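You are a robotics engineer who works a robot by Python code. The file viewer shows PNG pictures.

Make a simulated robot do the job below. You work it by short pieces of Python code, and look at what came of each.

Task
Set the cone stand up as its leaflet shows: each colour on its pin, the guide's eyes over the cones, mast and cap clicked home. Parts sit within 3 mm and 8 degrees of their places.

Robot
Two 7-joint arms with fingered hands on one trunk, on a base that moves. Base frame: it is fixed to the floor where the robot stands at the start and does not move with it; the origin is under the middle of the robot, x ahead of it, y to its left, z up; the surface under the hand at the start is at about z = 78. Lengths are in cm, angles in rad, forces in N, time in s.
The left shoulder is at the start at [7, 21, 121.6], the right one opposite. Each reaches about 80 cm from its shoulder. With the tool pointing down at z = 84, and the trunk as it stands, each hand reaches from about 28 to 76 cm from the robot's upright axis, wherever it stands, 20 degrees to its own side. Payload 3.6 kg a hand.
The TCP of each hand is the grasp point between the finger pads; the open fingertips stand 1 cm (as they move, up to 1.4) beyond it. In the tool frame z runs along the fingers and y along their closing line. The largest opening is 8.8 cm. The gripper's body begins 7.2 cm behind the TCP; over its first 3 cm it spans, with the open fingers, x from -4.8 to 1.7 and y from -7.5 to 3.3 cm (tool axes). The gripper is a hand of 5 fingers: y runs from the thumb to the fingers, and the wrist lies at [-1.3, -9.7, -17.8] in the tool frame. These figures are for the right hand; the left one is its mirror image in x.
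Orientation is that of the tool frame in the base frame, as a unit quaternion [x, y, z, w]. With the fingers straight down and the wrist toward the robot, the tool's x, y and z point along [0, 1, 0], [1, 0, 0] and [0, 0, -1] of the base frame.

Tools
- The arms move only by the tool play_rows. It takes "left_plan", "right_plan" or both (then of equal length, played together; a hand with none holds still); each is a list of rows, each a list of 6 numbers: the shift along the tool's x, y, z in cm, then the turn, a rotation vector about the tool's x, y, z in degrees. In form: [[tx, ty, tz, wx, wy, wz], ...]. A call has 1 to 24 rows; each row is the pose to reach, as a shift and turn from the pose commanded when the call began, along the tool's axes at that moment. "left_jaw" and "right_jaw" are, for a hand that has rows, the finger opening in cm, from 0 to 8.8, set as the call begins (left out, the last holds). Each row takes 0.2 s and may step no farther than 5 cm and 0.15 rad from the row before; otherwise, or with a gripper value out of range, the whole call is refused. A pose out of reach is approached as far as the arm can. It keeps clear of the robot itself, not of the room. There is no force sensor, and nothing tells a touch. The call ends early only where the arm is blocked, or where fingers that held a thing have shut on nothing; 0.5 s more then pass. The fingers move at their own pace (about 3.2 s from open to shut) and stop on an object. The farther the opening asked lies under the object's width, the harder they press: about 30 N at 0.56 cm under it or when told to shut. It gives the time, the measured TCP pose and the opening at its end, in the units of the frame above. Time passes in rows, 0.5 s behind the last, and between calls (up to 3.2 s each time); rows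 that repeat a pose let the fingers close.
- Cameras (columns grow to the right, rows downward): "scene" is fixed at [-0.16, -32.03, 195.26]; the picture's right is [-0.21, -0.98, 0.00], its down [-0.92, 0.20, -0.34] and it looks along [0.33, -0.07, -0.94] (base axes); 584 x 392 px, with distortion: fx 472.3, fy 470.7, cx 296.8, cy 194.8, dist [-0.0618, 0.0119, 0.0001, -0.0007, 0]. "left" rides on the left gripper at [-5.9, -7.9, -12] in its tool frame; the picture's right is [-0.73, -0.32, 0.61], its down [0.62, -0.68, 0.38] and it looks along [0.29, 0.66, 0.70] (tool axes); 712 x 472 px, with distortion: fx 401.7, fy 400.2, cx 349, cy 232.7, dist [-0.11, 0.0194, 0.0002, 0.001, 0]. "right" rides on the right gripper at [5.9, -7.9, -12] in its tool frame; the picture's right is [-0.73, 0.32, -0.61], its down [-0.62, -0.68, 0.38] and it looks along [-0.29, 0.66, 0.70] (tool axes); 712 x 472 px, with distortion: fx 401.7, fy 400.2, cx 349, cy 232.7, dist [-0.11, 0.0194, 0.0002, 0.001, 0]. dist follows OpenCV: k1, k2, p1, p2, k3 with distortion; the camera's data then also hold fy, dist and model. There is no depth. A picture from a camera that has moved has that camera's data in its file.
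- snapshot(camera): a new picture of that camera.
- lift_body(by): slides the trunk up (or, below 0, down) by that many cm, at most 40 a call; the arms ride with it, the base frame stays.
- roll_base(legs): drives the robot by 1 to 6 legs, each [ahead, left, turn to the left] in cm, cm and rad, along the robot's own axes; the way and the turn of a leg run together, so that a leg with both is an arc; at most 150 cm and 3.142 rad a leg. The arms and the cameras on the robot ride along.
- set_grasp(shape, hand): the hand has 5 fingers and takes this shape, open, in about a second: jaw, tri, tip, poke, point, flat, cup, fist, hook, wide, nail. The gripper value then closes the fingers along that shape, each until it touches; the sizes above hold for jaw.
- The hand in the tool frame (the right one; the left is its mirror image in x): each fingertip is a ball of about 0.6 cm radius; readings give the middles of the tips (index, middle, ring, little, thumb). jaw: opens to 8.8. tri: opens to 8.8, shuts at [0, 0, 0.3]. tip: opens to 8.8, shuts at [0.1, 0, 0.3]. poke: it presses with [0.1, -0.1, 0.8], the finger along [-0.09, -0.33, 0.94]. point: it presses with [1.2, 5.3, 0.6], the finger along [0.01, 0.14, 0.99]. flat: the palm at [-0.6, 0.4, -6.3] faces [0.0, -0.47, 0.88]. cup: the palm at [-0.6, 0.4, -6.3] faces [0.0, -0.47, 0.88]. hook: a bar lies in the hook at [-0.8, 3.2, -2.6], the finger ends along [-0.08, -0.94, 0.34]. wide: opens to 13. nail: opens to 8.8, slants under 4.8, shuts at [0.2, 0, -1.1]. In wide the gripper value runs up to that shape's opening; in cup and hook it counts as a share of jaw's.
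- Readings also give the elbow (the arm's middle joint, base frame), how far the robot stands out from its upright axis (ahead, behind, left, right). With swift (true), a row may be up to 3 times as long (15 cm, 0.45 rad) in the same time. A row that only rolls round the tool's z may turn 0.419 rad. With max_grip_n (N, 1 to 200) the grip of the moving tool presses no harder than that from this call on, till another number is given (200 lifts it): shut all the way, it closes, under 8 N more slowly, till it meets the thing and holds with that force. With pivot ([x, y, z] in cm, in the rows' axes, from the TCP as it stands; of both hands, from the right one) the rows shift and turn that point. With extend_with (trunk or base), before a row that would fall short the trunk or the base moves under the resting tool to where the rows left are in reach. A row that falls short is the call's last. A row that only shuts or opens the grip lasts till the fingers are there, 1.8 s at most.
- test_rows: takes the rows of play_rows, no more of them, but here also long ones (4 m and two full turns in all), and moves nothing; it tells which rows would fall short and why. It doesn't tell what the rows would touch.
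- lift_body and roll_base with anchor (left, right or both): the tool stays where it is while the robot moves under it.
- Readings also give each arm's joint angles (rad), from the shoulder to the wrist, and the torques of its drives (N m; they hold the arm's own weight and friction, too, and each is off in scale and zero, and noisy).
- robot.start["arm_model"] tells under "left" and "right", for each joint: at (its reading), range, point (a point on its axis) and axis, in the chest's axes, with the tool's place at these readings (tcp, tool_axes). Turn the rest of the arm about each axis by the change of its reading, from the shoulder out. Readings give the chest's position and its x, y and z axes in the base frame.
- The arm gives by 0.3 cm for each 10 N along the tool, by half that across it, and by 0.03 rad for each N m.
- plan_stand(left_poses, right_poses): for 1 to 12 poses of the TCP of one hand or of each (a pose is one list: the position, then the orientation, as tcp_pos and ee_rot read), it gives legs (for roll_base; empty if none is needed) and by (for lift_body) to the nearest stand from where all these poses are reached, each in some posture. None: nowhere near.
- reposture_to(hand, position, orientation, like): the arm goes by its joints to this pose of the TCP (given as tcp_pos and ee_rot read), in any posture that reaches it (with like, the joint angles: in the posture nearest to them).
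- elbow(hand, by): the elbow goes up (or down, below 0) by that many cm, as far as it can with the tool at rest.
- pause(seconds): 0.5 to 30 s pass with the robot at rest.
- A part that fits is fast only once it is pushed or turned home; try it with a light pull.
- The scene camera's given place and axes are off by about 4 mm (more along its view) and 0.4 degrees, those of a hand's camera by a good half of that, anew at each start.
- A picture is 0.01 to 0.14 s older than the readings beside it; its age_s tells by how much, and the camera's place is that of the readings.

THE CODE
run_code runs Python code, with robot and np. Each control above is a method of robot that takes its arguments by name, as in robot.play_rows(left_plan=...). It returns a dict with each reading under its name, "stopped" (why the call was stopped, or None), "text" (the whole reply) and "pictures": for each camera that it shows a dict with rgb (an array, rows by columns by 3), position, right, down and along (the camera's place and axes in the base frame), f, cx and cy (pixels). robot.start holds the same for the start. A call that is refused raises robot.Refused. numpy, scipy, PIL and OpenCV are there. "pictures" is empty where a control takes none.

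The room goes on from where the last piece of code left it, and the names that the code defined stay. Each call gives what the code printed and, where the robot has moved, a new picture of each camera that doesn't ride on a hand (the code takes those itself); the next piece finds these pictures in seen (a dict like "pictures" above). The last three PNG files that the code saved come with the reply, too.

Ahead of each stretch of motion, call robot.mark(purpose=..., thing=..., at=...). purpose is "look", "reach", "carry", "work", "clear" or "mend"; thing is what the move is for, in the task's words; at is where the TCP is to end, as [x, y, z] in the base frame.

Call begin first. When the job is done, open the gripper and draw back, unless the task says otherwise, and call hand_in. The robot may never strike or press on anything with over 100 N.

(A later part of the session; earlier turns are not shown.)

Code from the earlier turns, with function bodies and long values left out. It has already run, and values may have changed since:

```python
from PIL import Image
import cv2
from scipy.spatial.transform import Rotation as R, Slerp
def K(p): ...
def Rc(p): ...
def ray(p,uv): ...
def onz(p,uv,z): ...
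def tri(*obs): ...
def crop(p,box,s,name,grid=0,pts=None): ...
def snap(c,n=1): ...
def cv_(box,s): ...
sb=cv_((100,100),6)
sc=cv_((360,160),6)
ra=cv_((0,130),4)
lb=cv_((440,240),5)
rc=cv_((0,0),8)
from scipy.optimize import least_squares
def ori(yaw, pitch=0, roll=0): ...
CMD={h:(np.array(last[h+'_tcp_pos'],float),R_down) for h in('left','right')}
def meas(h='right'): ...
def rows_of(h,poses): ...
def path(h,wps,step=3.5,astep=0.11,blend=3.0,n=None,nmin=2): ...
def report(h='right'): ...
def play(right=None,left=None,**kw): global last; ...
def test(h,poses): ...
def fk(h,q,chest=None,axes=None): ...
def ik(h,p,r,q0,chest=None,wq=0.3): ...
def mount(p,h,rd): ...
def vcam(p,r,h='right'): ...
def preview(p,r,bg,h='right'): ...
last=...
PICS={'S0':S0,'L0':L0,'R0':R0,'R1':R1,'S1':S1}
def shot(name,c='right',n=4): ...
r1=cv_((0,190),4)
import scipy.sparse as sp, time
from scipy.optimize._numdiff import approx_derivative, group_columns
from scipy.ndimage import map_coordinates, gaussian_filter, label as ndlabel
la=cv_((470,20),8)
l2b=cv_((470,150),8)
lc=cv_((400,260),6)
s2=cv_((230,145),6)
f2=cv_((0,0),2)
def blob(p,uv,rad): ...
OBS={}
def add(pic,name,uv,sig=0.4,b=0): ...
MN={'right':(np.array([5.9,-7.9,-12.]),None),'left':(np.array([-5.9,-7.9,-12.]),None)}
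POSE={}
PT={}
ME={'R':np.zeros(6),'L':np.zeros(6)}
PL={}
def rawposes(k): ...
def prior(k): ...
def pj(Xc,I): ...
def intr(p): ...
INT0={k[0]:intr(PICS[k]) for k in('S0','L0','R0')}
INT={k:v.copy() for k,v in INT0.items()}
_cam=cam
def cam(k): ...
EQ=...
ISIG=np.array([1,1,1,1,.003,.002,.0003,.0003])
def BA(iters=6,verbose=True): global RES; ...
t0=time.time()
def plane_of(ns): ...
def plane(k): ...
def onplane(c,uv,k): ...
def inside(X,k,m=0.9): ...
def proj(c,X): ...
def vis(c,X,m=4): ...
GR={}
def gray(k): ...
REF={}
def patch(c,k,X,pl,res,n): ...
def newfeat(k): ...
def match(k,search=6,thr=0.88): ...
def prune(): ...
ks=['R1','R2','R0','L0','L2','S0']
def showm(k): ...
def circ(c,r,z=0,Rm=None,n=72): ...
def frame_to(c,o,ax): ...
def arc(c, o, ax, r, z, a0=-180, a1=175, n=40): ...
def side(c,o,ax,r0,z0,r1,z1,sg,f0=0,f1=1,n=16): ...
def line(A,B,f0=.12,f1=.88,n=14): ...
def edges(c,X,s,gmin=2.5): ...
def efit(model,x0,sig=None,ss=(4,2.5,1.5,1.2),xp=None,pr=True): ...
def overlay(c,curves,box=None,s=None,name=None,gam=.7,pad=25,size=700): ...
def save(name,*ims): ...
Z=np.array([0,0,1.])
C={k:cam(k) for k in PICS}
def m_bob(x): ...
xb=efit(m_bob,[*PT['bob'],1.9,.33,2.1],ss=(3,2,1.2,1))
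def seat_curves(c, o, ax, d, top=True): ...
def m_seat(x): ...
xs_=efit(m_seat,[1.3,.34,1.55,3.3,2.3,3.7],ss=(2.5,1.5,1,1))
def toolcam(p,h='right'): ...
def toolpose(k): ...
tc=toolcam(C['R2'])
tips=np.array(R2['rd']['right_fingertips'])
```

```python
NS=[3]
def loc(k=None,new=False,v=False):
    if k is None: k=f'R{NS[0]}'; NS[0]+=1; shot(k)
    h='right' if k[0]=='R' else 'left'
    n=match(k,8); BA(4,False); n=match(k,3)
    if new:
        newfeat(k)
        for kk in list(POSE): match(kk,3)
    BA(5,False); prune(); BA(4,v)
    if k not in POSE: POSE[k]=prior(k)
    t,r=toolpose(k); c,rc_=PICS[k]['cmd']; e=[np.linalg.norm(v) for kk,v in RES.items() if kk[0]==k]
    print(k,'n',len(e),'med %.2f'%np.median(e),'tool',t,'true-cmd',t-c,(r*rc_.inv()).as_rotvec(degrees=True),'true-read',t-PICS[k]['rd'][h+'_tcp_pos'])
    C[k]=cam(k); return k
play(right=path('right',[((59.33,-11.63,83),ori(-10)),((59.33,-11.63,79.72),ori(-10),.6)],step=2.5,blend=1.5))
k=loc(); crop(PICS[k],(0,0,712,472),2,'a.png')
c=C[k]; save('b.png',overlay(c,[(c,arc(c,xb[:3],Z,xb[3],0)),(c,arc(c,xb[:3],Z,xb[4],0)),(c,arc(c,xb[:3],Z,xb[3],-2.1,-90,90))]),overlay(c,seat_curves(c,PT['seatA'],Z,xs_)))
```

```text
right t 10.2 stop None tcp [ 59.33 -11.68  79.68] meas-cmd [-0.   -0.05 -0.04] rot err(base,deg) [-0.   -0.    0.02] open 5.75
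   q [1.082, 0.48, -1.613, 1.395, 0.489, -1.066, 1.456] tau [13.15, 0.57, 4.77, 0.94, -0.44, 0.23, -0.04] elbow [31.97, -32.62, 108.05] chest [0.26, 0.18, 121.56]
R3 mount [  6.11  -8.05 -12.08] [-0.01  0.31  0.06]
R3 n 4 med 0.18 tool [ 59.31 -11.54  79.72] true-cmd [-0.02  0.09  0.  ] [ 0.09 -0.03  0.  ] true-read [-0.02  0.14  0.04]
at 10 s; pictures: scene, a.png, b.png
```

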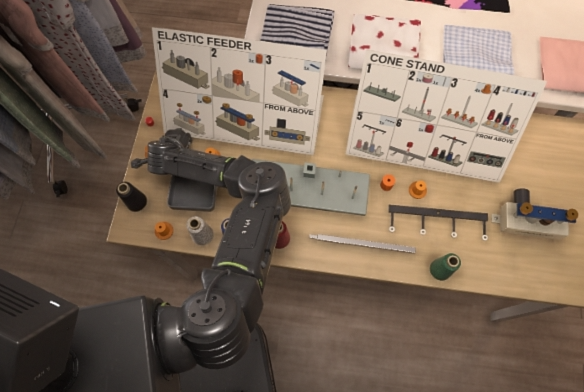

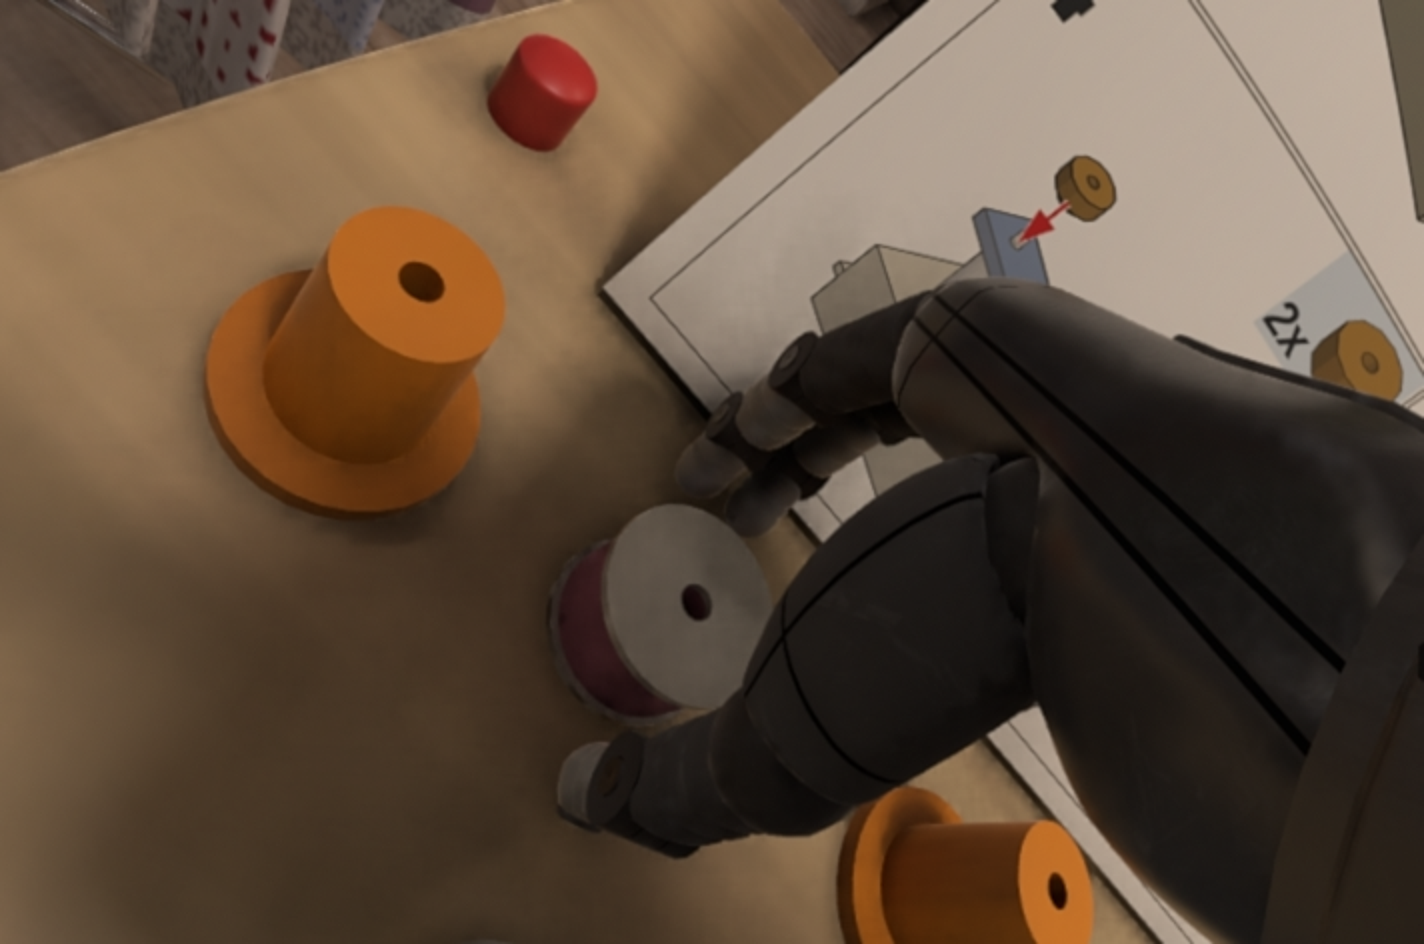

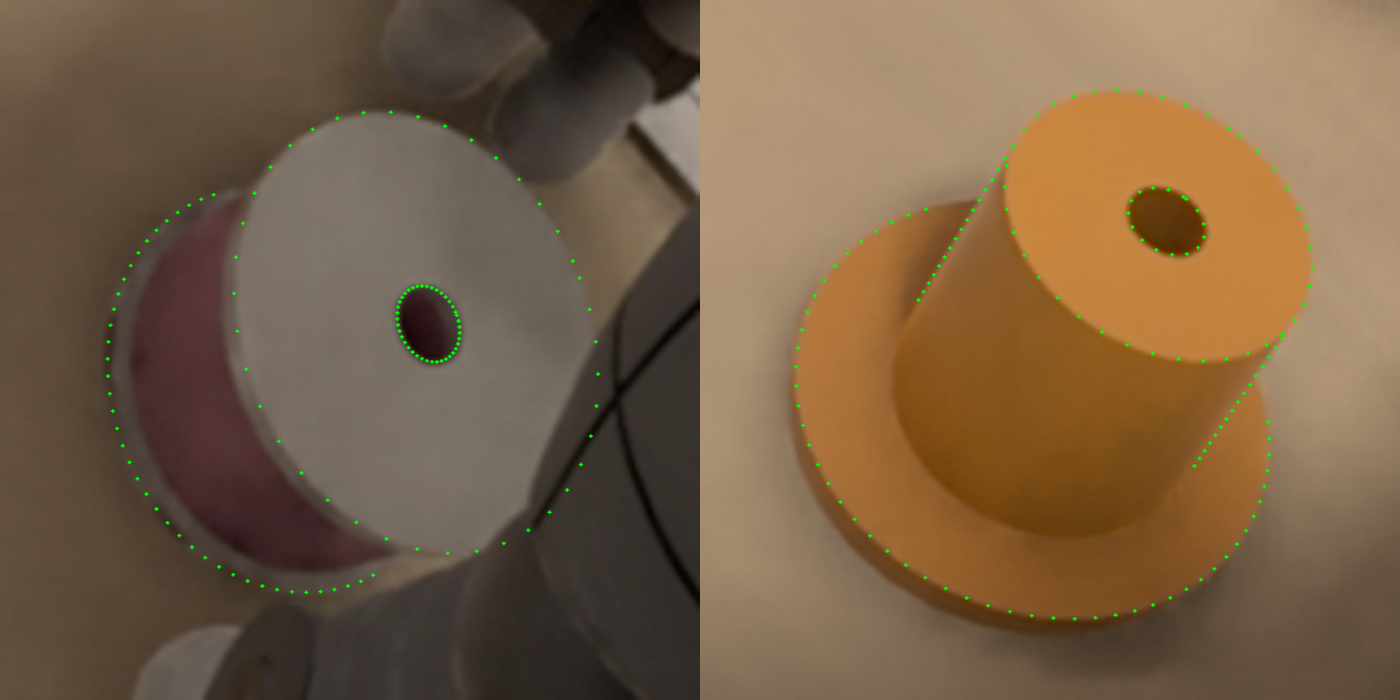

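```python
for n,b in[('bob',16),('seatA',20),('seatB',14)]: add('R3',n,tuple(proj(C['R3'],PT[n])),.3,b)
add('R3','fBL',f2(651,298),.5)
def hold(n=1): return [CMD['right']]*n
play(right=hold(1),right_jaw=0,max_grip_n=12)
print(last['right_fingertips'])
k=loc(); crop(PICS[k],(200,170,480,450),4,'a.png')
```

```text
right t 12.2 stop None tcp [ 59.34 -11.67  79.67] meas-cmd [ 0.01 -0.04 -0.05] rot err(base,deg) [-0.   -0.    0.02] open 2.9
   q [1.082, 0.48, -1.613, 1.396, 0.487, -1.066, 1.456] tau [13.63, 0.96, 4.91, 1.17, -0.39, 0.14, -0.07] elbow [31.97, -32.62, 108.05] chest [0.26, 0.18, 121.56]
[[0.82, 1.94, 0.35], [-0.74, 1.89, 0.38], [-2.08, -0.63, -5.12], [-2.97, -0.54, -5.56], [0.05, -2.44, 0.42]]
R4 mount [  6.09  -8.07 -12.08] [-0.05  0.31  0.06]
R4 n 4 med 0.14 tool [ 59.3  -11.54  79.71] true-cmd [-0.03  0.09 -0.01] [ 0.09 -0.05 -0.  ] true-read [-0.04  0.13  0.04]
at 12 s; pictures: scene, a.png
```

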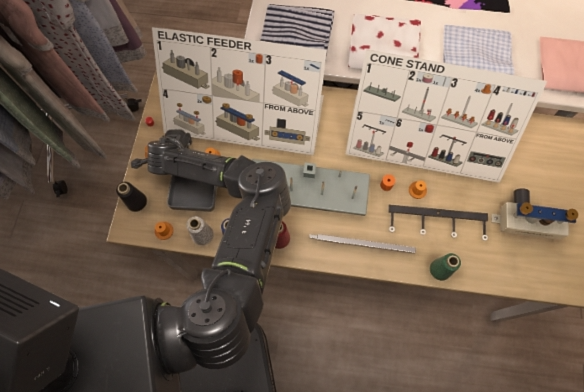

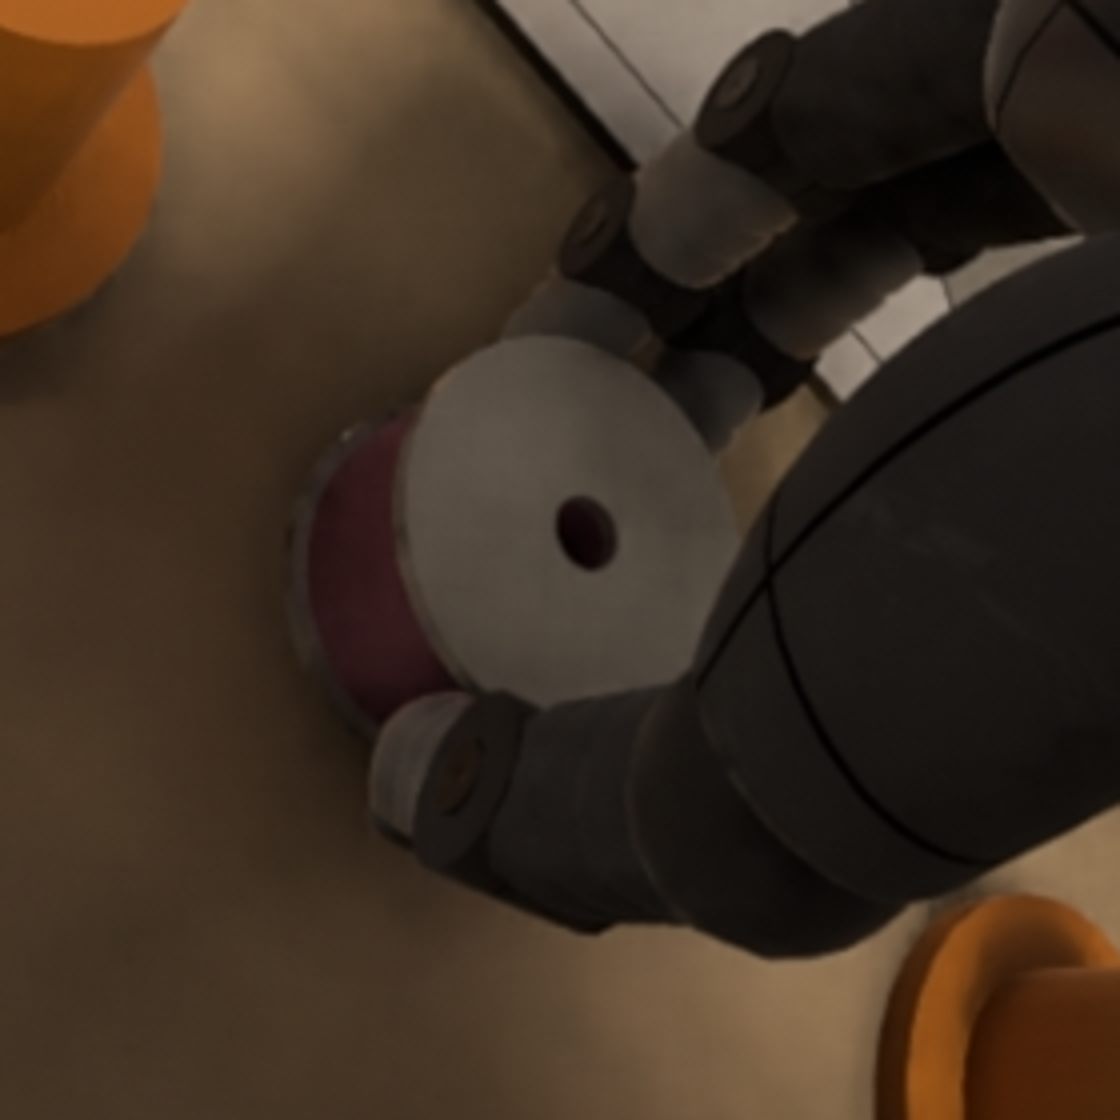

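```python
robot.mark(purpose="carry",thing="bobbin",at=[43.4,-52.5,81.3])
p=CMD['right'][0]
pr=path('right',[(p+[0,0,4],ori(-10),.7),((55,-18,92),ori(-13)),((43.6,-52.4,93),ori(-22)),((43.5,-52.55,86.5),ori(-22),.6)],step=4.2,blend=2.5)
print(len(pr)); r=robot.test_rows(right_plan=rows_of('right',pr)); print(r['text'])
if r['text'].startswith('every'):
    play(right=pr); k=loc(new=True,v=True); crop(PICS[k],(0,0,712,472),2,'a.png'); save('b.png',showm(k))
```

```text
17
every row is in reach
right fingertips at the last pose, as now bent (base frame): [[45.6, -52.5, 86.2], [45.0, -53.9, 86.2], [42.2, -54.3, 91.6], [41.7, -55.1, 92.2], [41.3, -51.7, 86.2]]
right t 16.8 stop None tcp [ 43.54 -52.68  86.46] meas-cmd [ 0.04 -0.13 -0.04] rot err(base,deg) [-0.32  0.06  0.14] open 2.89
   q [1.021, 1.578, -1.593, 1.735, 0.789, -0.548, 1.075] tau [5.8, 6.73, 5.32, -0.04, -0.25, 0.27, -0.04] elbow [9.47, -51.76, 120.07] chest [0.31, 0.09, 121.6]
R5 mount [  5.96  -7.95 -12.09] [0.04 0.22 0.15]
L0 77 med 0.06 (array([0.04, 0.03, 0.02]), array([ 0.02, -0.03, -0.04])) (array([-0.03, -0.02,  0.01]), array([-0.03,  0.01,  0.03]))
L2 124 med 0.13 (array([-0.01,  0.  , -0.01]), array([0.03, 0.06, 0.05])) (array([ 0.01,  0.  , -0.01]), array([ 0.  , -0.03,  0.01]))
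R0 177 med 0.05 (array([-0.01, -0.11, -0.03]), array([ 0.  , -0.  , -0.01])) (array([0.05, 0.12, 0.01]), array([-0.16,  0.01,  0.  ]))
R1 129 med 0.06 (array([-0.06,  0.01, -0.04]), array([ 0.01, -0.02, -0.05])) (array([-0.07, -0.05,  0.02]), array([0.05, 0.01, 0.08]))
R2 40 med 0.07 (array([-0.11, -0.07,  0.04]), array([-0.07,  0.03,  0.1 ])) (array([ 0.12, -0.02, -0.02]), array([ 0.06, -0.05, -0.04]))
R3 8 med 0.05 (array([ 0.09, -0.1 , -0.03]), array([-0.09,  0.01,  0.  ])) (array([-0.02,  0.13,  0.05]), array([ 0.06, -0.01, -0.05]))
R4 4 med 0.14 (array([ 0.09, -0.11, -0.03]), array([-0.06,  0.02,  0.02])) (array([-0.04,  0.12,  0.05]), array([ 0.09, -0.05, -0.02]))
R5 22 med 0.05 (array([ 0.  ,  0.01, -0.06]), array([0.01, 0.01, 0.07])) (array([-0.03,  0.08,  0.03]), array([ 0.09,  0.03, -0.07]))
S0 223 med 0.10 (array([-0.2 , -0.27,  0.2 ]), array([ 0.05, -0.23,  0.19]))
ME {'R': (array([0.05, 0.13, 0.24]), array([-0.03, -0.1 , -0.11])), 'L': (array([-0.05, -0.01, -0.15]), array([-0.14, -0.03, -0.08]))} sd [0.1  0.12 0.13] [0.11 0.1  0.08]
{'S': array([ 0.01, -0.38,  0.14,  0.23,  0.04,  0.02,  0.12, -0.01]), 'L': array([-0.18, -0.05, -0.25, -0.43,  0.17, -0.05,  0.01,  0.17]), 'R': array([ 0.43,  0.3 ,  0.16,  0.04, -0.17,  0.15, -0.1 ,  0.43])}
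bad []
R5 n 22 med 0.05 tool [ 43.5  -52.59  86.47] true-cmd [-0.   -0.04 -0.03] [-0.23  0.1   0.07] true-read [-0.04  0.09  0.01]
at 17 s; pictures: scene, a.png, b.png
```

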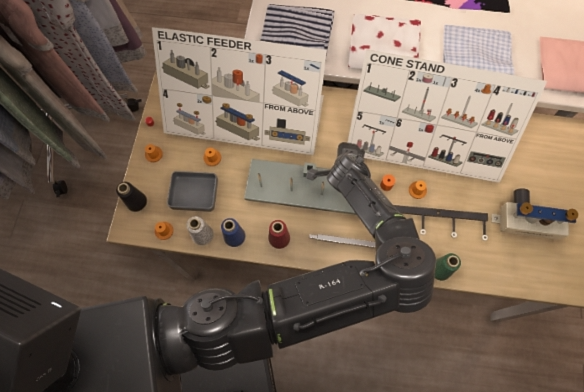

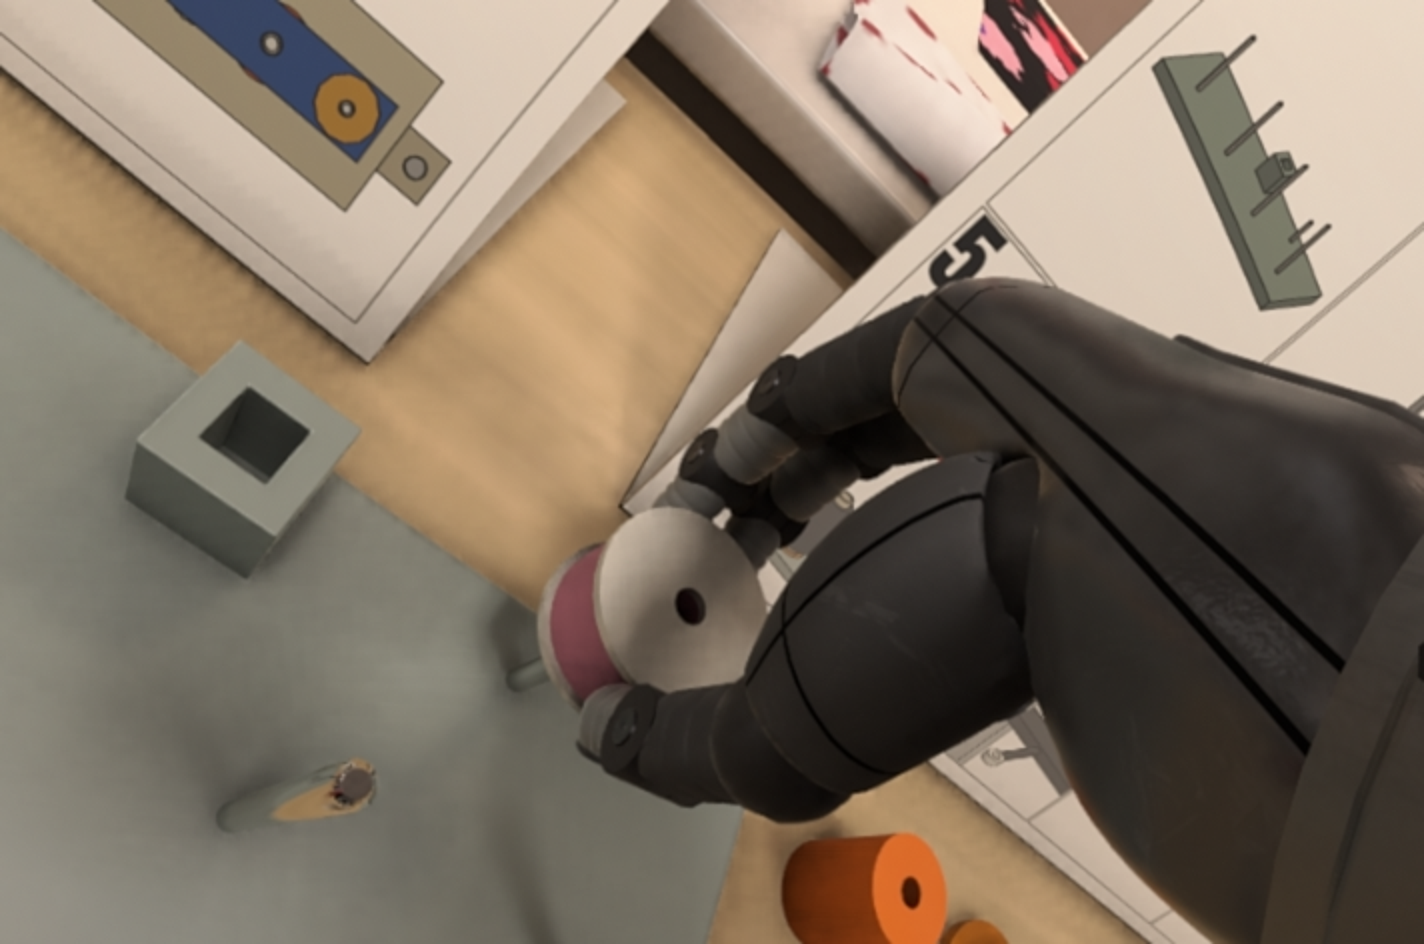

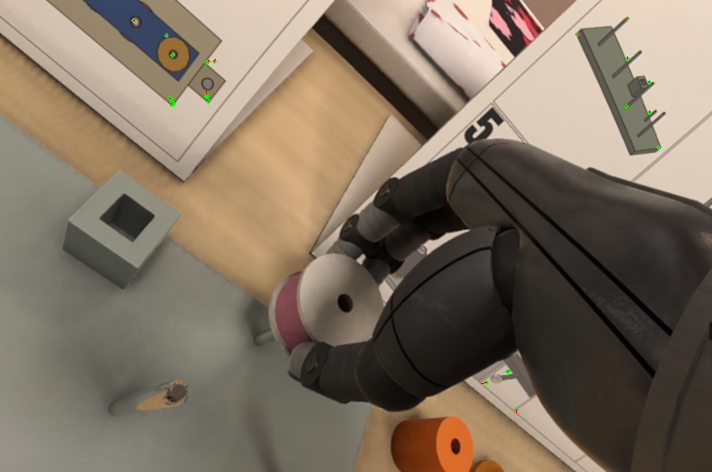

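```python
add('R5','roller',tuple(proj(C['R5'],PT['roller'])),.3,13); add('R5','p3t',f2(355,784),.6); add('R5','fBR',f2(355,322),.5); add('R5','lug',f2(415,167),.5)
BA(5,False); C={k:cam(k) for k in PICS}
def sq(o,a,h,z=0):
    v=np.array([np.cos(a),np.sin(a),0]);u=np.array([v[1],-v[0],0]); return [np.array(o)+h*(i*u+j*v)+z*Z for i,j in[(-1,-1),(1,-1),(1,1),(-1,1)]]
def poly(c,Q,**kw): return [(c,line(Q[i],Q[(i+1)%len(Q)],**kw)) for i in range(len(Q))]
def m_sock(x,ks=('R0','R1','R5')):
    return [e for k in ks for h in x[4:6] for e in poly(C[k],sq(x[:3],x[3],h))]
xk=efit(m_sock,[*PT['sock'],np.radians(-19.8),1.4,.66],ss=(2.5,1.5,1,1)); print(np.degrees(xk[3]))
def plate_pts(xk,a=None):
    a=xk[3] if a is None else a; v=np.array([np.cos(a),np.sin(a),0]);u=np.array([v[1],-v[0],0]); return u,v
d=PT['p4t']-PT['p1t']; aP=np.arctan2(d[1],d[0])+np.pi/2; print('row angle',np.degrees(aP)); U,V=plate_pts(xk,aP)
for n in['p1t','p2t','p3t','p4t','pst','psb']: print(n,PT[n],(PT[n]-xk[:3])@np.c_[U,V,Z])
def pin_curves(c,o,z0,z1,r=.3): return [(c,side(c,[o[0],o[1],0],Z,r,z0,r,z1,s)) for s in(1,-1)]+[(c,arc(c,[o[0],o[1],0],Z,r,z0,-90,90,10)),(c,arc(c,[o[0],o[1],0],Z,r*.65,z1,n=16))]
def axis_of(x): a=np.array([x[3],x[4],1.]); return a/np.linalg.norm(a)
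def handmask(c,th=48,dil=3):
    a=c['rgb'].astype(int); m=(a.max(2)<th).astype(np.uint8); m=cv2.morphologyEx(m,cv2.MORPH_OPEN,np.ones((3,3))); lab,n=ndlabel(m); m=(lab==lab[330,480]).astype(np.uint8); return cv2.dilate(m,np.ones((2*dil+1,2*dil+1)))>0
c=C['R5']; c['mask']=handmask(c,55)
cv2.circle(mm:=np.zeros((472,712),np.uint8),(308,362),24,1,-1); c['mask']|=mm>0
def m_hb(x,c):
    o=x[:3];ax=axis_of(x); return [(c,arc(c,o,ax,1.9,0,-200,-85,40)),(c,arc(c,o,ax,.335,0,n=30)),(c,arc(c,o,ax,1.9,-x[5],-75,30,30)),(c,arc(c,o,ax,1.9,-x[6],-60,30,30)),(c,arc(c,o,ax,x[7],-x[5]+x[6],-70,30,30))]
c3=C['R3']; c3['mask']=handmask(c3,36)
x3=efit(lambda x:m_hb(x,c3),[*PT['bob'],0,0,2.1,.12,1.75],sig=[.05,.05,.02,1e-4,1e-4,.1,.1,.1],ss=(2,1.5,1,1))
t,r=toolpose('R5')
x5=efit(lambda x:m_hb(x,c),[*(t+r.apply([.03,-.2,-.73])),0,0,*x3[5:]],sig=[.5,.5,.3,.1,.1,1e-3,1e-3,1e-3],ss=(3,2,1.5,1))
print('in tool',r.inv().apply(x5[:3]-t),'tilt deg',np.degrees(x5[3:5]),'bottom',x5[:3]-2.1*axis_of(x5))
save('a.png',overlay(c,m_hb(x5,c)+pin_curves(c,PT['psb'],PT['psb'][2],PT['pst'][2])),overlay(c3,m_hb(x3,c3)))
save('b.png',overlay(c,m_sock(xk)),overlay(c,pin_curves(c,PT['p3b'],PT['p3b'][2],PT['p3t'][2])))
```

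```text
fit [46.163, -45.072, 82.828, -0.344, 1.492, 0.74] sd [0.005, 0.002, 0.01, 0.003, 0.002, 0.002] n 332 / 336 mad 0.12
-19.697559200829378
row angle -19.72371377668922
p1t [ 44.95 -31.85  88.28] [-12.03  -5.6    5.45]
p2t [ 42.25 -39.41  88.28] [-4.01 -5.59  5.45]
p3t [ 39.53 -46.95  88.27] [ 4.01 -5.6   5.45]
p4t [ 36.84 -54.48  88.27] [12.   -5.6   5.45]
pst [ 43.42 -52.6   83.16] [ 8.01 -0.04  0.34]
psb [ 43.42 -52.6   79.86] [ 8.01 -0.04 -2.97]
fit [59.33, -11.553, 80.441, -0.0, -0.0, 2.011, 0.202, 1.853] sd [0.011, 0.01, 0.016, 0.0, 0.0, 0.016, 0.01, 0.01] n 133 / 160 mad 0.14
fit [43.381, -52.412, 87.246, 0.005, -0.002, 2.011, 0.202, 1.853] sd [0.008, 0.01, 0.017, 0.005, 0.003, 0.001, 0.001, 0.001] n 102 / 160 mad 0.13
in tool [ 0.11 -0.17 -0.77] tilt deg [ 0.29 -0.14] bottom [ 43.37 -52.41  85.15]
at 17 s; pictures: a.png, b.png
```

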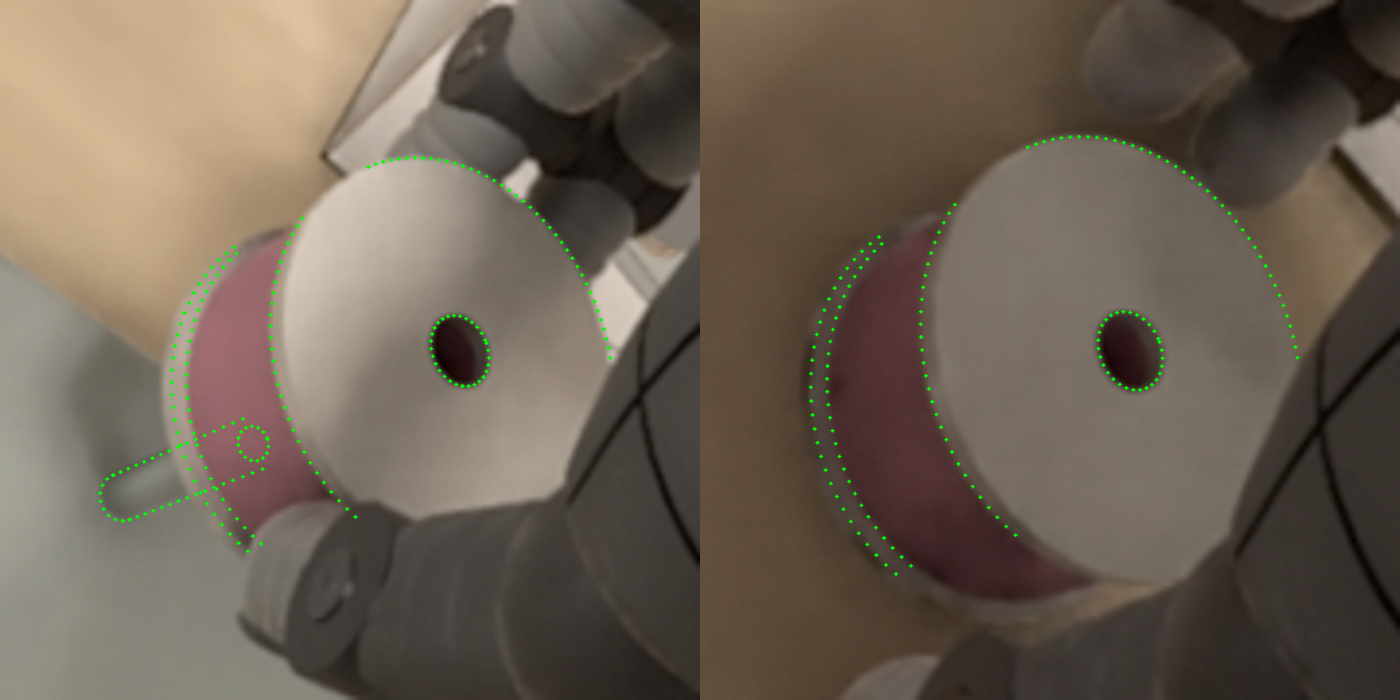

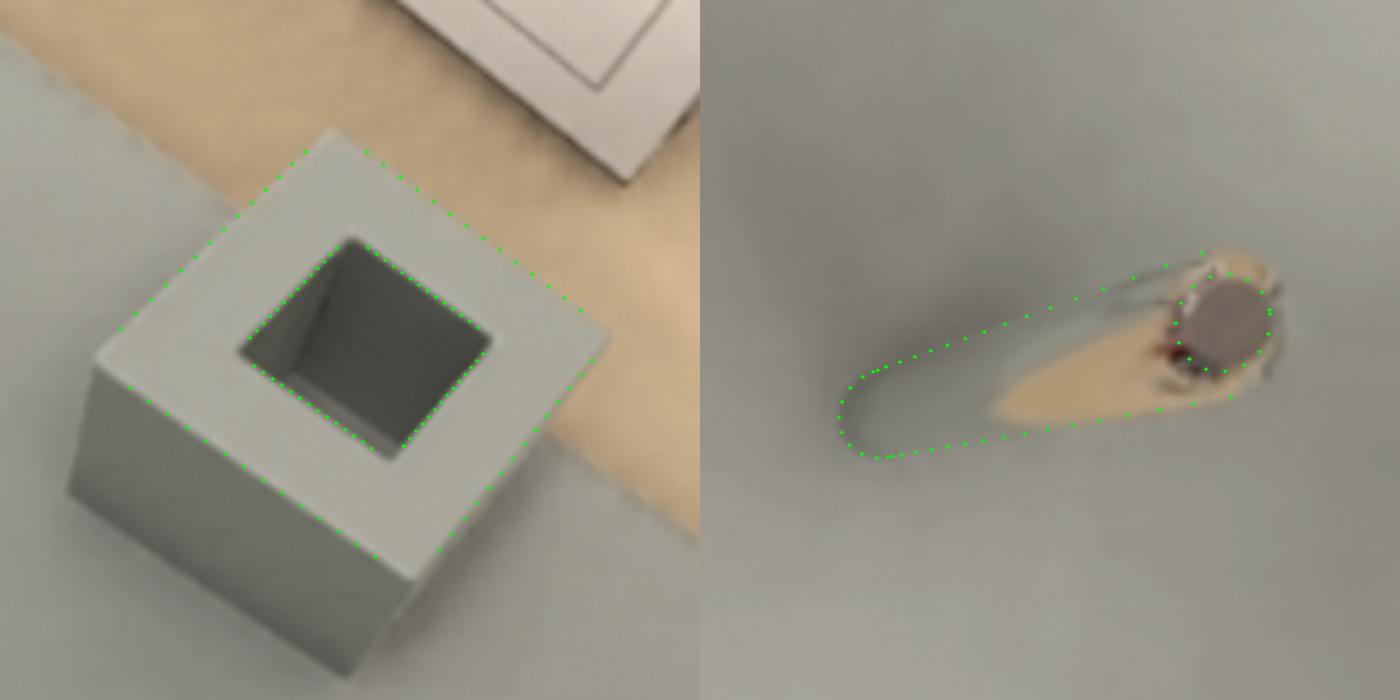

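```python
def sockobs(k):
    c=cam(k); n=0
    for nm,h in(('so',xk[4]),('si',xk[5])):
        Q=np.array([PT.get(f'{nm}{i}',q) for i,q in enumerate(sq(xk[:3],xk[3],h))])
        if not vis(c,Q).all(): continue
        mod=lambda x:poly(c,np.c_[x.reshape(4,2),Q[:,2]])
        x=efit(mod,Q[:,:2].ravel(),ss=(2,1.2,1.2),pr=False,sig=[.3]*8); good=[]
        for cc,X in mod(x):
            e=edges(c,X,1.2); good.append(np.mean((e[2]>0)&(np.abs(((proj(c,X)-e[0])*e[1]).sum(1))<.4))>.75)
        for i in range(4):
            if good[i] and good[i-1]: add(k,f'{nm}{i}',tuple(proj(c,np.r_[x[2*i:2*i+2],Q[i,2]])),.3); n+=1
    return n
print([sockobs(k) for k in('R0','R1','R5')]); EQ+=[('so0',f'{a}{i}',2,.005) for a in('so','si') for i in range(4) if (a,i)!=('so',0)]
BA(5,False)
def plate():
    global U,V,SO,PIN,aP
    d=PT['p4t']-PT['p1t']+(PT['p3t']-PT['p2t'])/3; aP=np.arctan2(d[1],d[0])+np.pi/2; U,V=plate_pts(xk,aP); SO=np.mean([PT[f'si{i}'] for i in range(4)],0)
    PIN={i+1:SO+u*U-5.6*V+5.45*Z for i,u in enumerate((-12,-4,4,12))}; PIN['s']=SO+8*U+.35*Z
plate(); print(SO,PIN)
_loc=loc
def loc(k=None,new=False,v=False,sock=True):
    if k is None: k=f'R{NS[0]}'; NS[0]+=1; shot(k)
    h='right' if k[0]=='R' else 'left'
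    match(k,8); BA(4,False); match(k,3)
    ns=sockobs(k) if sock and h=='right' else 0
    if new:
        newfeat(k)
        for kk in list(POSE): match(kk,3)
    BA(4,False); prune(); BA(4,v); plate()
    if k not in POSE: POSE[k]=prior(k)
    t,r=toolpose(k); c,rc_=PICS[k]['cmd']; e=[np.linalg.norm(v) for kk,v in RES.items() if kk[0]==k] or [0]
    print(k,'n',len(e),'sock',ns,'med %.2f'%np.median(e),'tool',t,'true-cmd',t-c,(r*rc_.inv()).as_rotvec(degrees=True),'true-read',t-PICS[k]['rd'][h+'_tcp_pos'])
    C[k]=cam(k); return k
hm=C['R5']['mask']; c=cam('R5'); c['mask']=hm
x5=efit(lambda x:m_hb(x,c),x5,sig=[.5,.5,.3,.1,.1,1e-3,1e-3,1e-3],ss=(1.5,1))
t,r=toolpose('R5'); bt=r.inv().apply(x5[:3]-t)
d=PIN['s']+.3*Z-(x5[:3]-2.1*axis_of(x5)); print(d)
play(right=path('right',[(CMD['right'][0]+d,CMD['right'][1])],step=1.2))
k=loc(); c=C[k]; c['mask']=hm; t,r=toolpose(k)
x6=efit(lambda x:m_hb(x,c),[*(t+r.apply(bt)),*x5[3:]],sig=[.5,.5,.05,.1,.1,1e-3,1e-3,1e-3],ss=(1.5,1))
print('pin - hole',PIN['s']-(x6[:3]-2.1*axis_of(x6)))
save('a.png',overlay(c,m_hb(x6,c)+pin_curves(c,PIN['s'],PT['psb'][2],PT['pst'][2])))
```

```text
[8, 8, 8]
[ 46.16 -45.07  82.83] {1: array([ 44.94, -31.88,  88.28]), 2: array([ 42.24, -39.42,  88.28]), 3: array([ 39.54, -46.95,  88.28]), 4: array([ 36.84, -54.48,  88.28]), 's': array([ 43.46, -52.6 ,  83.18])}
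fit [43.384, -52.41, 87.243, 0.005, -0.003, 2.011, 0.202, 1.853] sd [0.008, 0.01, 0.017, 0.005, 0.003, 0.001, 0.001, 0.001] n 102 / 160 mad 0.12
[ 0.09 -0.2  -1.66]
right t 17.9 stop None tcp [ 43.46 -52.81  84.84] meas-cmd [-0.13 -0.06 -0.  ] rot err(base,deg) [-0.32  0.06  0.14] open 2.87
   q [0.997, 1.546, -1.607, 1.695, 0.745, -0.517, 1.121] tau [5.51, 6.99, 4.88, -0.54, -0.25, 0.39, -0.04] elbow [10.14, -51.68, 119.67] chest [0.31, 0.09, 121.6]
R6 mount [  5.98  -7.7  -12.14] [0.06 0.14 0.12]
R6 n 27 sock 8 med 0.04 tool [ 43.6  -52.71  84.89] true-cmd [0.01 0.04 0.05] [-0.24  0.09  0.08] true-read [0.14 0.1  0.05]
fit [43.407, -52.528, 85.682, -0.002, -0.004, 2.011, 0.202, 1.853] sd [0.008, 0.011, 0.018, 0.006, 0.004, 0.001, 0.001, 0.001] n 88 / 160 mad 0.12
pin - hole [ 0.   -0.11 -0.42]
at 18 s; pictures: scene, a.png
```

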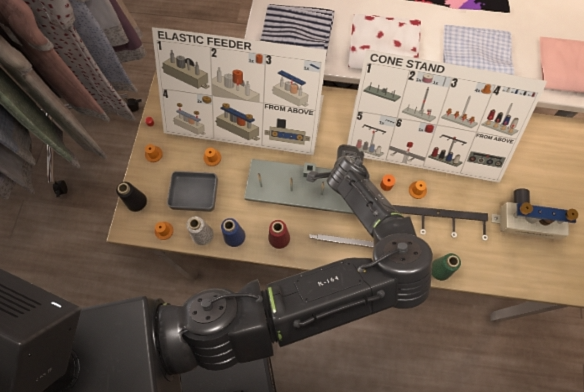

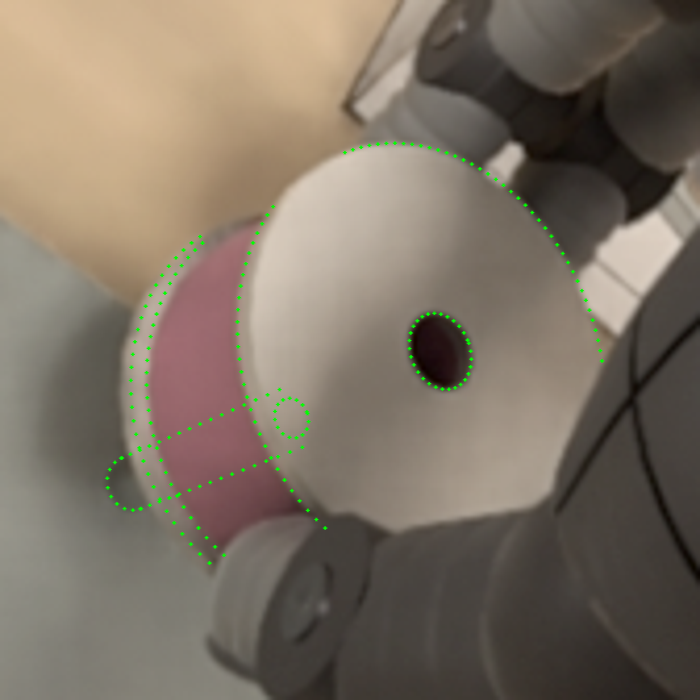

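```python
def down(dxy,dzs,**kw):
    p,r=CMD['right']; return play(right=[(p+[dxy[0],dxy[1],-z],r) for z in dzs],**kw)
down((.02,-.09),[.1,.25,.45,.7,1.0,1.3])
k=loc(); c=C[k]; c['mask']=hm; t,r=toolpose(k)
x6=efit(lambda x:m_hb(x,c),[*(t+r.apply(bt)),*x5[3:]],sig=[.5,.5,.3,.1,.1,1e-3,1e-3,1e-3],ss=(2.5,1.5,1))
print('pin - hole',PIN['s']-(x6[:3]-2.1*axis_of(x6)))
save('a.png',overlay(c,m_hb(x6,c)+pin_curves(c,PIN['s'],PT['psb'][2],PT['pst'][2])))
```

```text
right t 19.6 stop None tcp [ 43.74 -52.68  83.58] meas-cmd [0.13 0.16 0.04] rot err(base,deg) [-0.29  0.22  0.14] open 2.87
   q [0.974, 1.518, -1.618, 1.66, 0.709, -0.489, 1.159] tau [5.79, 7.09, 4.87, -0.55, -0.24, 0.39, -0.04] elbow [10.79, -51.56, 118.72] chest [0.31, 0.09, 121.6]
R7 mount [  5.84  -7.83 -11.99] [-0.03  0.25  0.12]
R7 n 23 sock 8 med 0.08 tool [ 43.7  -52.79  83.57] true-cmd [0.09 0.05 0.03] [-0.24  0.17  0.05] true-read [-0.04 -0.11 -0.01]
fit [43.506, -52.633, 84.34, -0.004, -0.006, 2.011, 0.202, 1.853] sd [0.008, 0.01, 0.017, 0.005, 0.003, 0.001, 0.001, 0.001] n 107 / 160 mad 0.13
pin - hole [-0.07  0.    0.93]
at 20 s; pictures: scene, a.png
```

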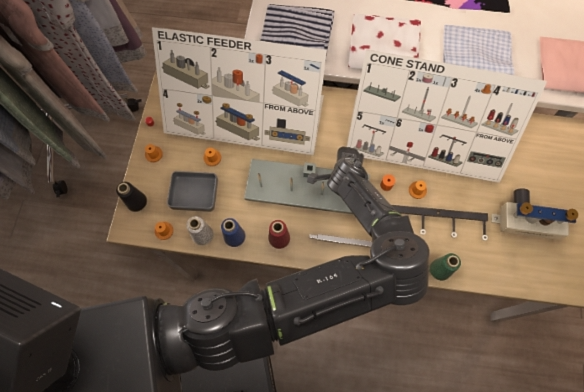

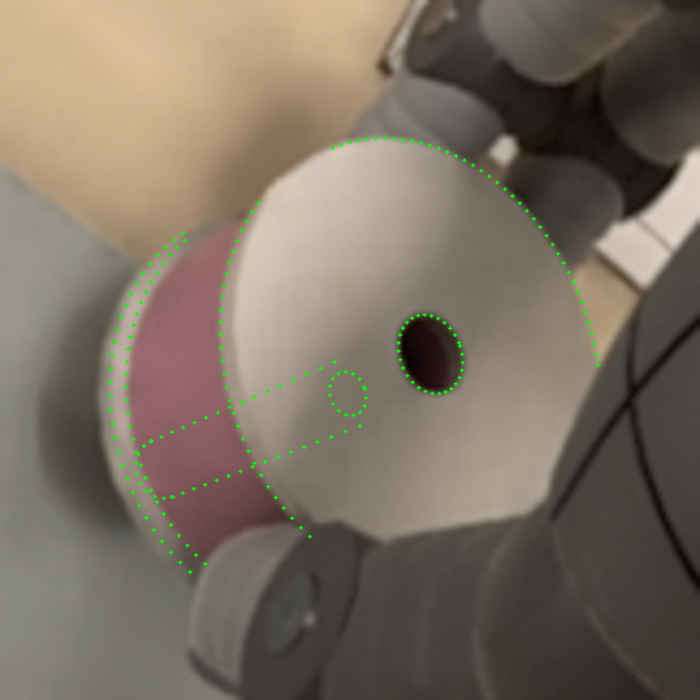

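```python
down((-.05,-.01),[.4,1.0,1.6,2.1,2.33])
k=loc(); crop(PICS[k],(0,0,712,472),2,'a.png')
shot('L3','left'); crop(L3,(440,80,620,260),6,'b.png')
C={k:cam(k) for k in PICS}
# mast on the table
A_=onz(C['S2'],s2(526,549),79.75);B_=onz(C['S2'],s2(1112,631),79.75);T_=onz(C['S2'],s2(476,546),79.45);print(A_,B_,T_,np.linalg.norm(A_-B_))
print([onz(C['R0'],ra(*q),79.75) for q in[(330,1063),(379,1030)]],[onz(C['R0'],ra(*q),79.45) for q in[(288,986),(315,967),(337,1054),(364,1034)]])
```

```text
right t 20.9 stop None tcp [ 43.56 -52.93  81.26] meas-cmd [ 0.   -0.08  0.05] rot err(base,deg) [-0.32  0.06  0.14] open 2.87
   q [0.93, 1.475, -1.628, 1.607, 0.628, -0.449, 1.243] tau [5.92, 7.73, 4.64, -0.81, -0.24, 0.28, -0.04] elbow [11.52, -51.16, 118.01] chest [0.32, 0.11, 121.6]
R8 mount [  6.03  -7.8  -12.14] [0.11 0.03 0.09]
R8 n 16 sock 8 med 0.08 tool [ 43.63 -52.85  81.32] true-cmd [ 0.07 -0.    0.11] [-0.32  0.16  0.07] true-read [0.07 0.08 0.06]
L3 mount [ -5.86  -8.1  -12.09] [0.   0.12 0.08]
[ 28.62 -43.38  79.75] [ 20.08 -66.63  79.75] [ 29.26 -41.37  79.45] 24.769273595749013
[array([ 28.03, -43.15,  79.75]), array([ 29.16, -43.6 ,  79.75])] [array([ 28.97, -41.34,  79.45]), array([ 29.62, -41.56,  79.45]), array([ 28.29, -43.17,  79.45]), array([ 28.96, -43.39,  79.45])]
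at 21 s; pictures: scene, a.png, b.png
```

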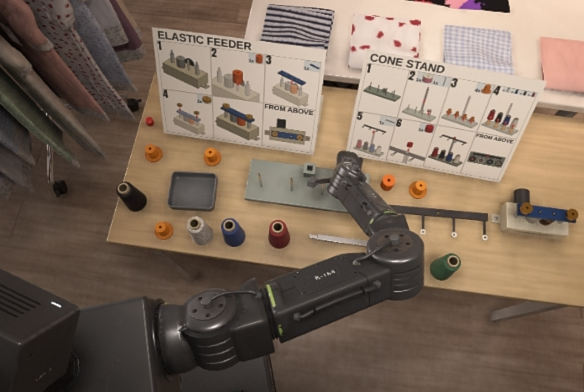

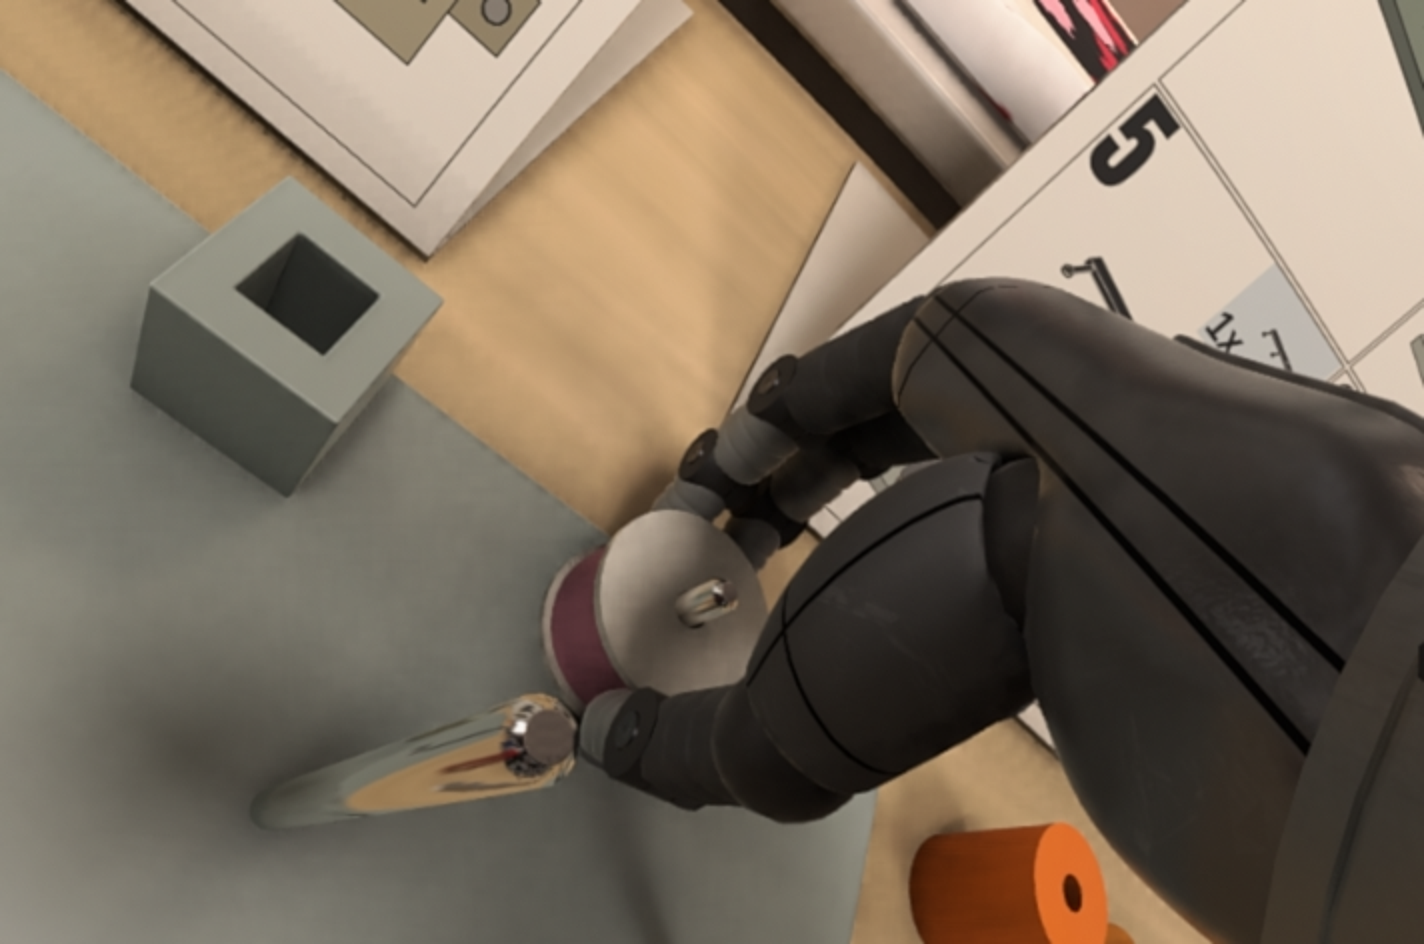

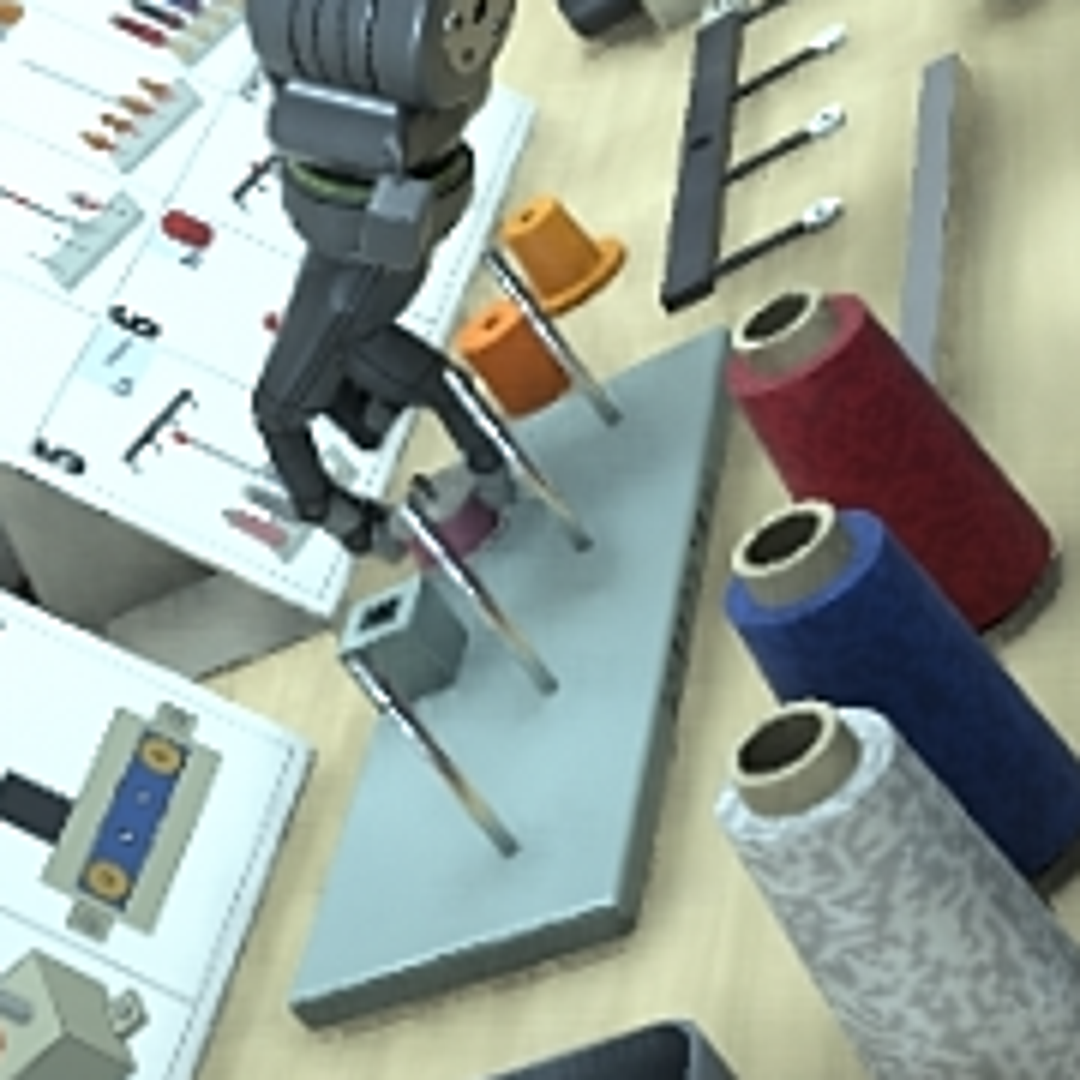

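```python
mdir=(A_-B_)/np.linalg.norm(A_-B_); myaw=np.degrees(np.arctan2(mdir[1],mdir[0]))-90; G=B_+13*mdir; G[2]=79.5; print(myaw,G)
p=CMD['right'][0]
pr=path('right',[(p+[0,0,3],ori(-22),.6),(p+[0,0,11.5],ori(-22)),((27,-54.6,92.5),ori(myaw,0,-16)),(G+[0,0,4],ori(myaw,0,-20),.8)],step=4,blend=2.5)
r=robot.test_rows(right_plan=rows_of('right',pr+[(G,ori(myaw,0,-20)),(G+[0,0,10],ori(myaw,0,-10)),((30,-52,104),ori(myaw,0,50)),(SO+[0,0,21],ori(myaw,0,70)),(SO+[0,0,10],ori(myaw,0,70))])); print(len(pr),r['text'])
if r['text'].startswith('every'):
    robot.mark(purpose="clear",thing="bobbin",at=list(p+[0,0,11.5]))
    play(right=hold(1),right_jaw=5.0)
    robot.mark(purpose="reach",thing="mast",at=list(G))
    play(right=pr); k=loc(new=True); crop(PICS[k],(0,0,712,472),2,'a.png')
```

```text
-20.160901169406273 [ 24.56 -54.43  79.5 ]
12 every row is in reach
right fingertips at the last pose, as now bent (base frame): [[48.1, -45.2, 93.5], [47.8, -45.7, 92.0], [43.7, -50.5, 92.7], [43.4, -51.1, 91.9], [43.9, -43.9, 92.8]]
right t 22.7 stop None tcp [ 43.58 -52.93  81.25] meas-cmd [ 0.02 -0.08  0.04] rot err(base,deg) [-0.32  0.06  0.14] open 4.96
   q [0.93, 1.475, -1.628, 1.607, 0.628, -0.449, 1.243] tau [6.23, 8.0, 4.62, -0.39, -0.16, 0.25, -0.08] elbow [11.52, -51.16, 118.01] chest [0.32, 0.09, 121.6]
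right t 25.9 stop None tcp [ 24.48 -54.26  83.72] meas-cmd [-0.08  0.17  0.22] rot err(base,deg) [0.17 0.08 0.13] open 4.96
   q [1.286, 1.948, -2.194, 2.119, 0.03, -0.733, 1.386] tau [-0.08, 3.34, 3.82, 0.54, -0.21, -0.08, -0.1] elbow [-2.09, -50.61, 122.6] chest [0.06, 0.02, 121.61]
R9 mount [  5.85  -7.72 -12.01] [0.12 0.2  0.1 ]
R9 n 36 sock 0 med 0.05 tool [ 24.53 -54.37  83.72] true-cmd [-0.03  0.06  0.22] [0.2  0.13 0.05] true-read [ 0.05 -0.11 -0.  ]
at 26 s; pictures: scene, a.png
```

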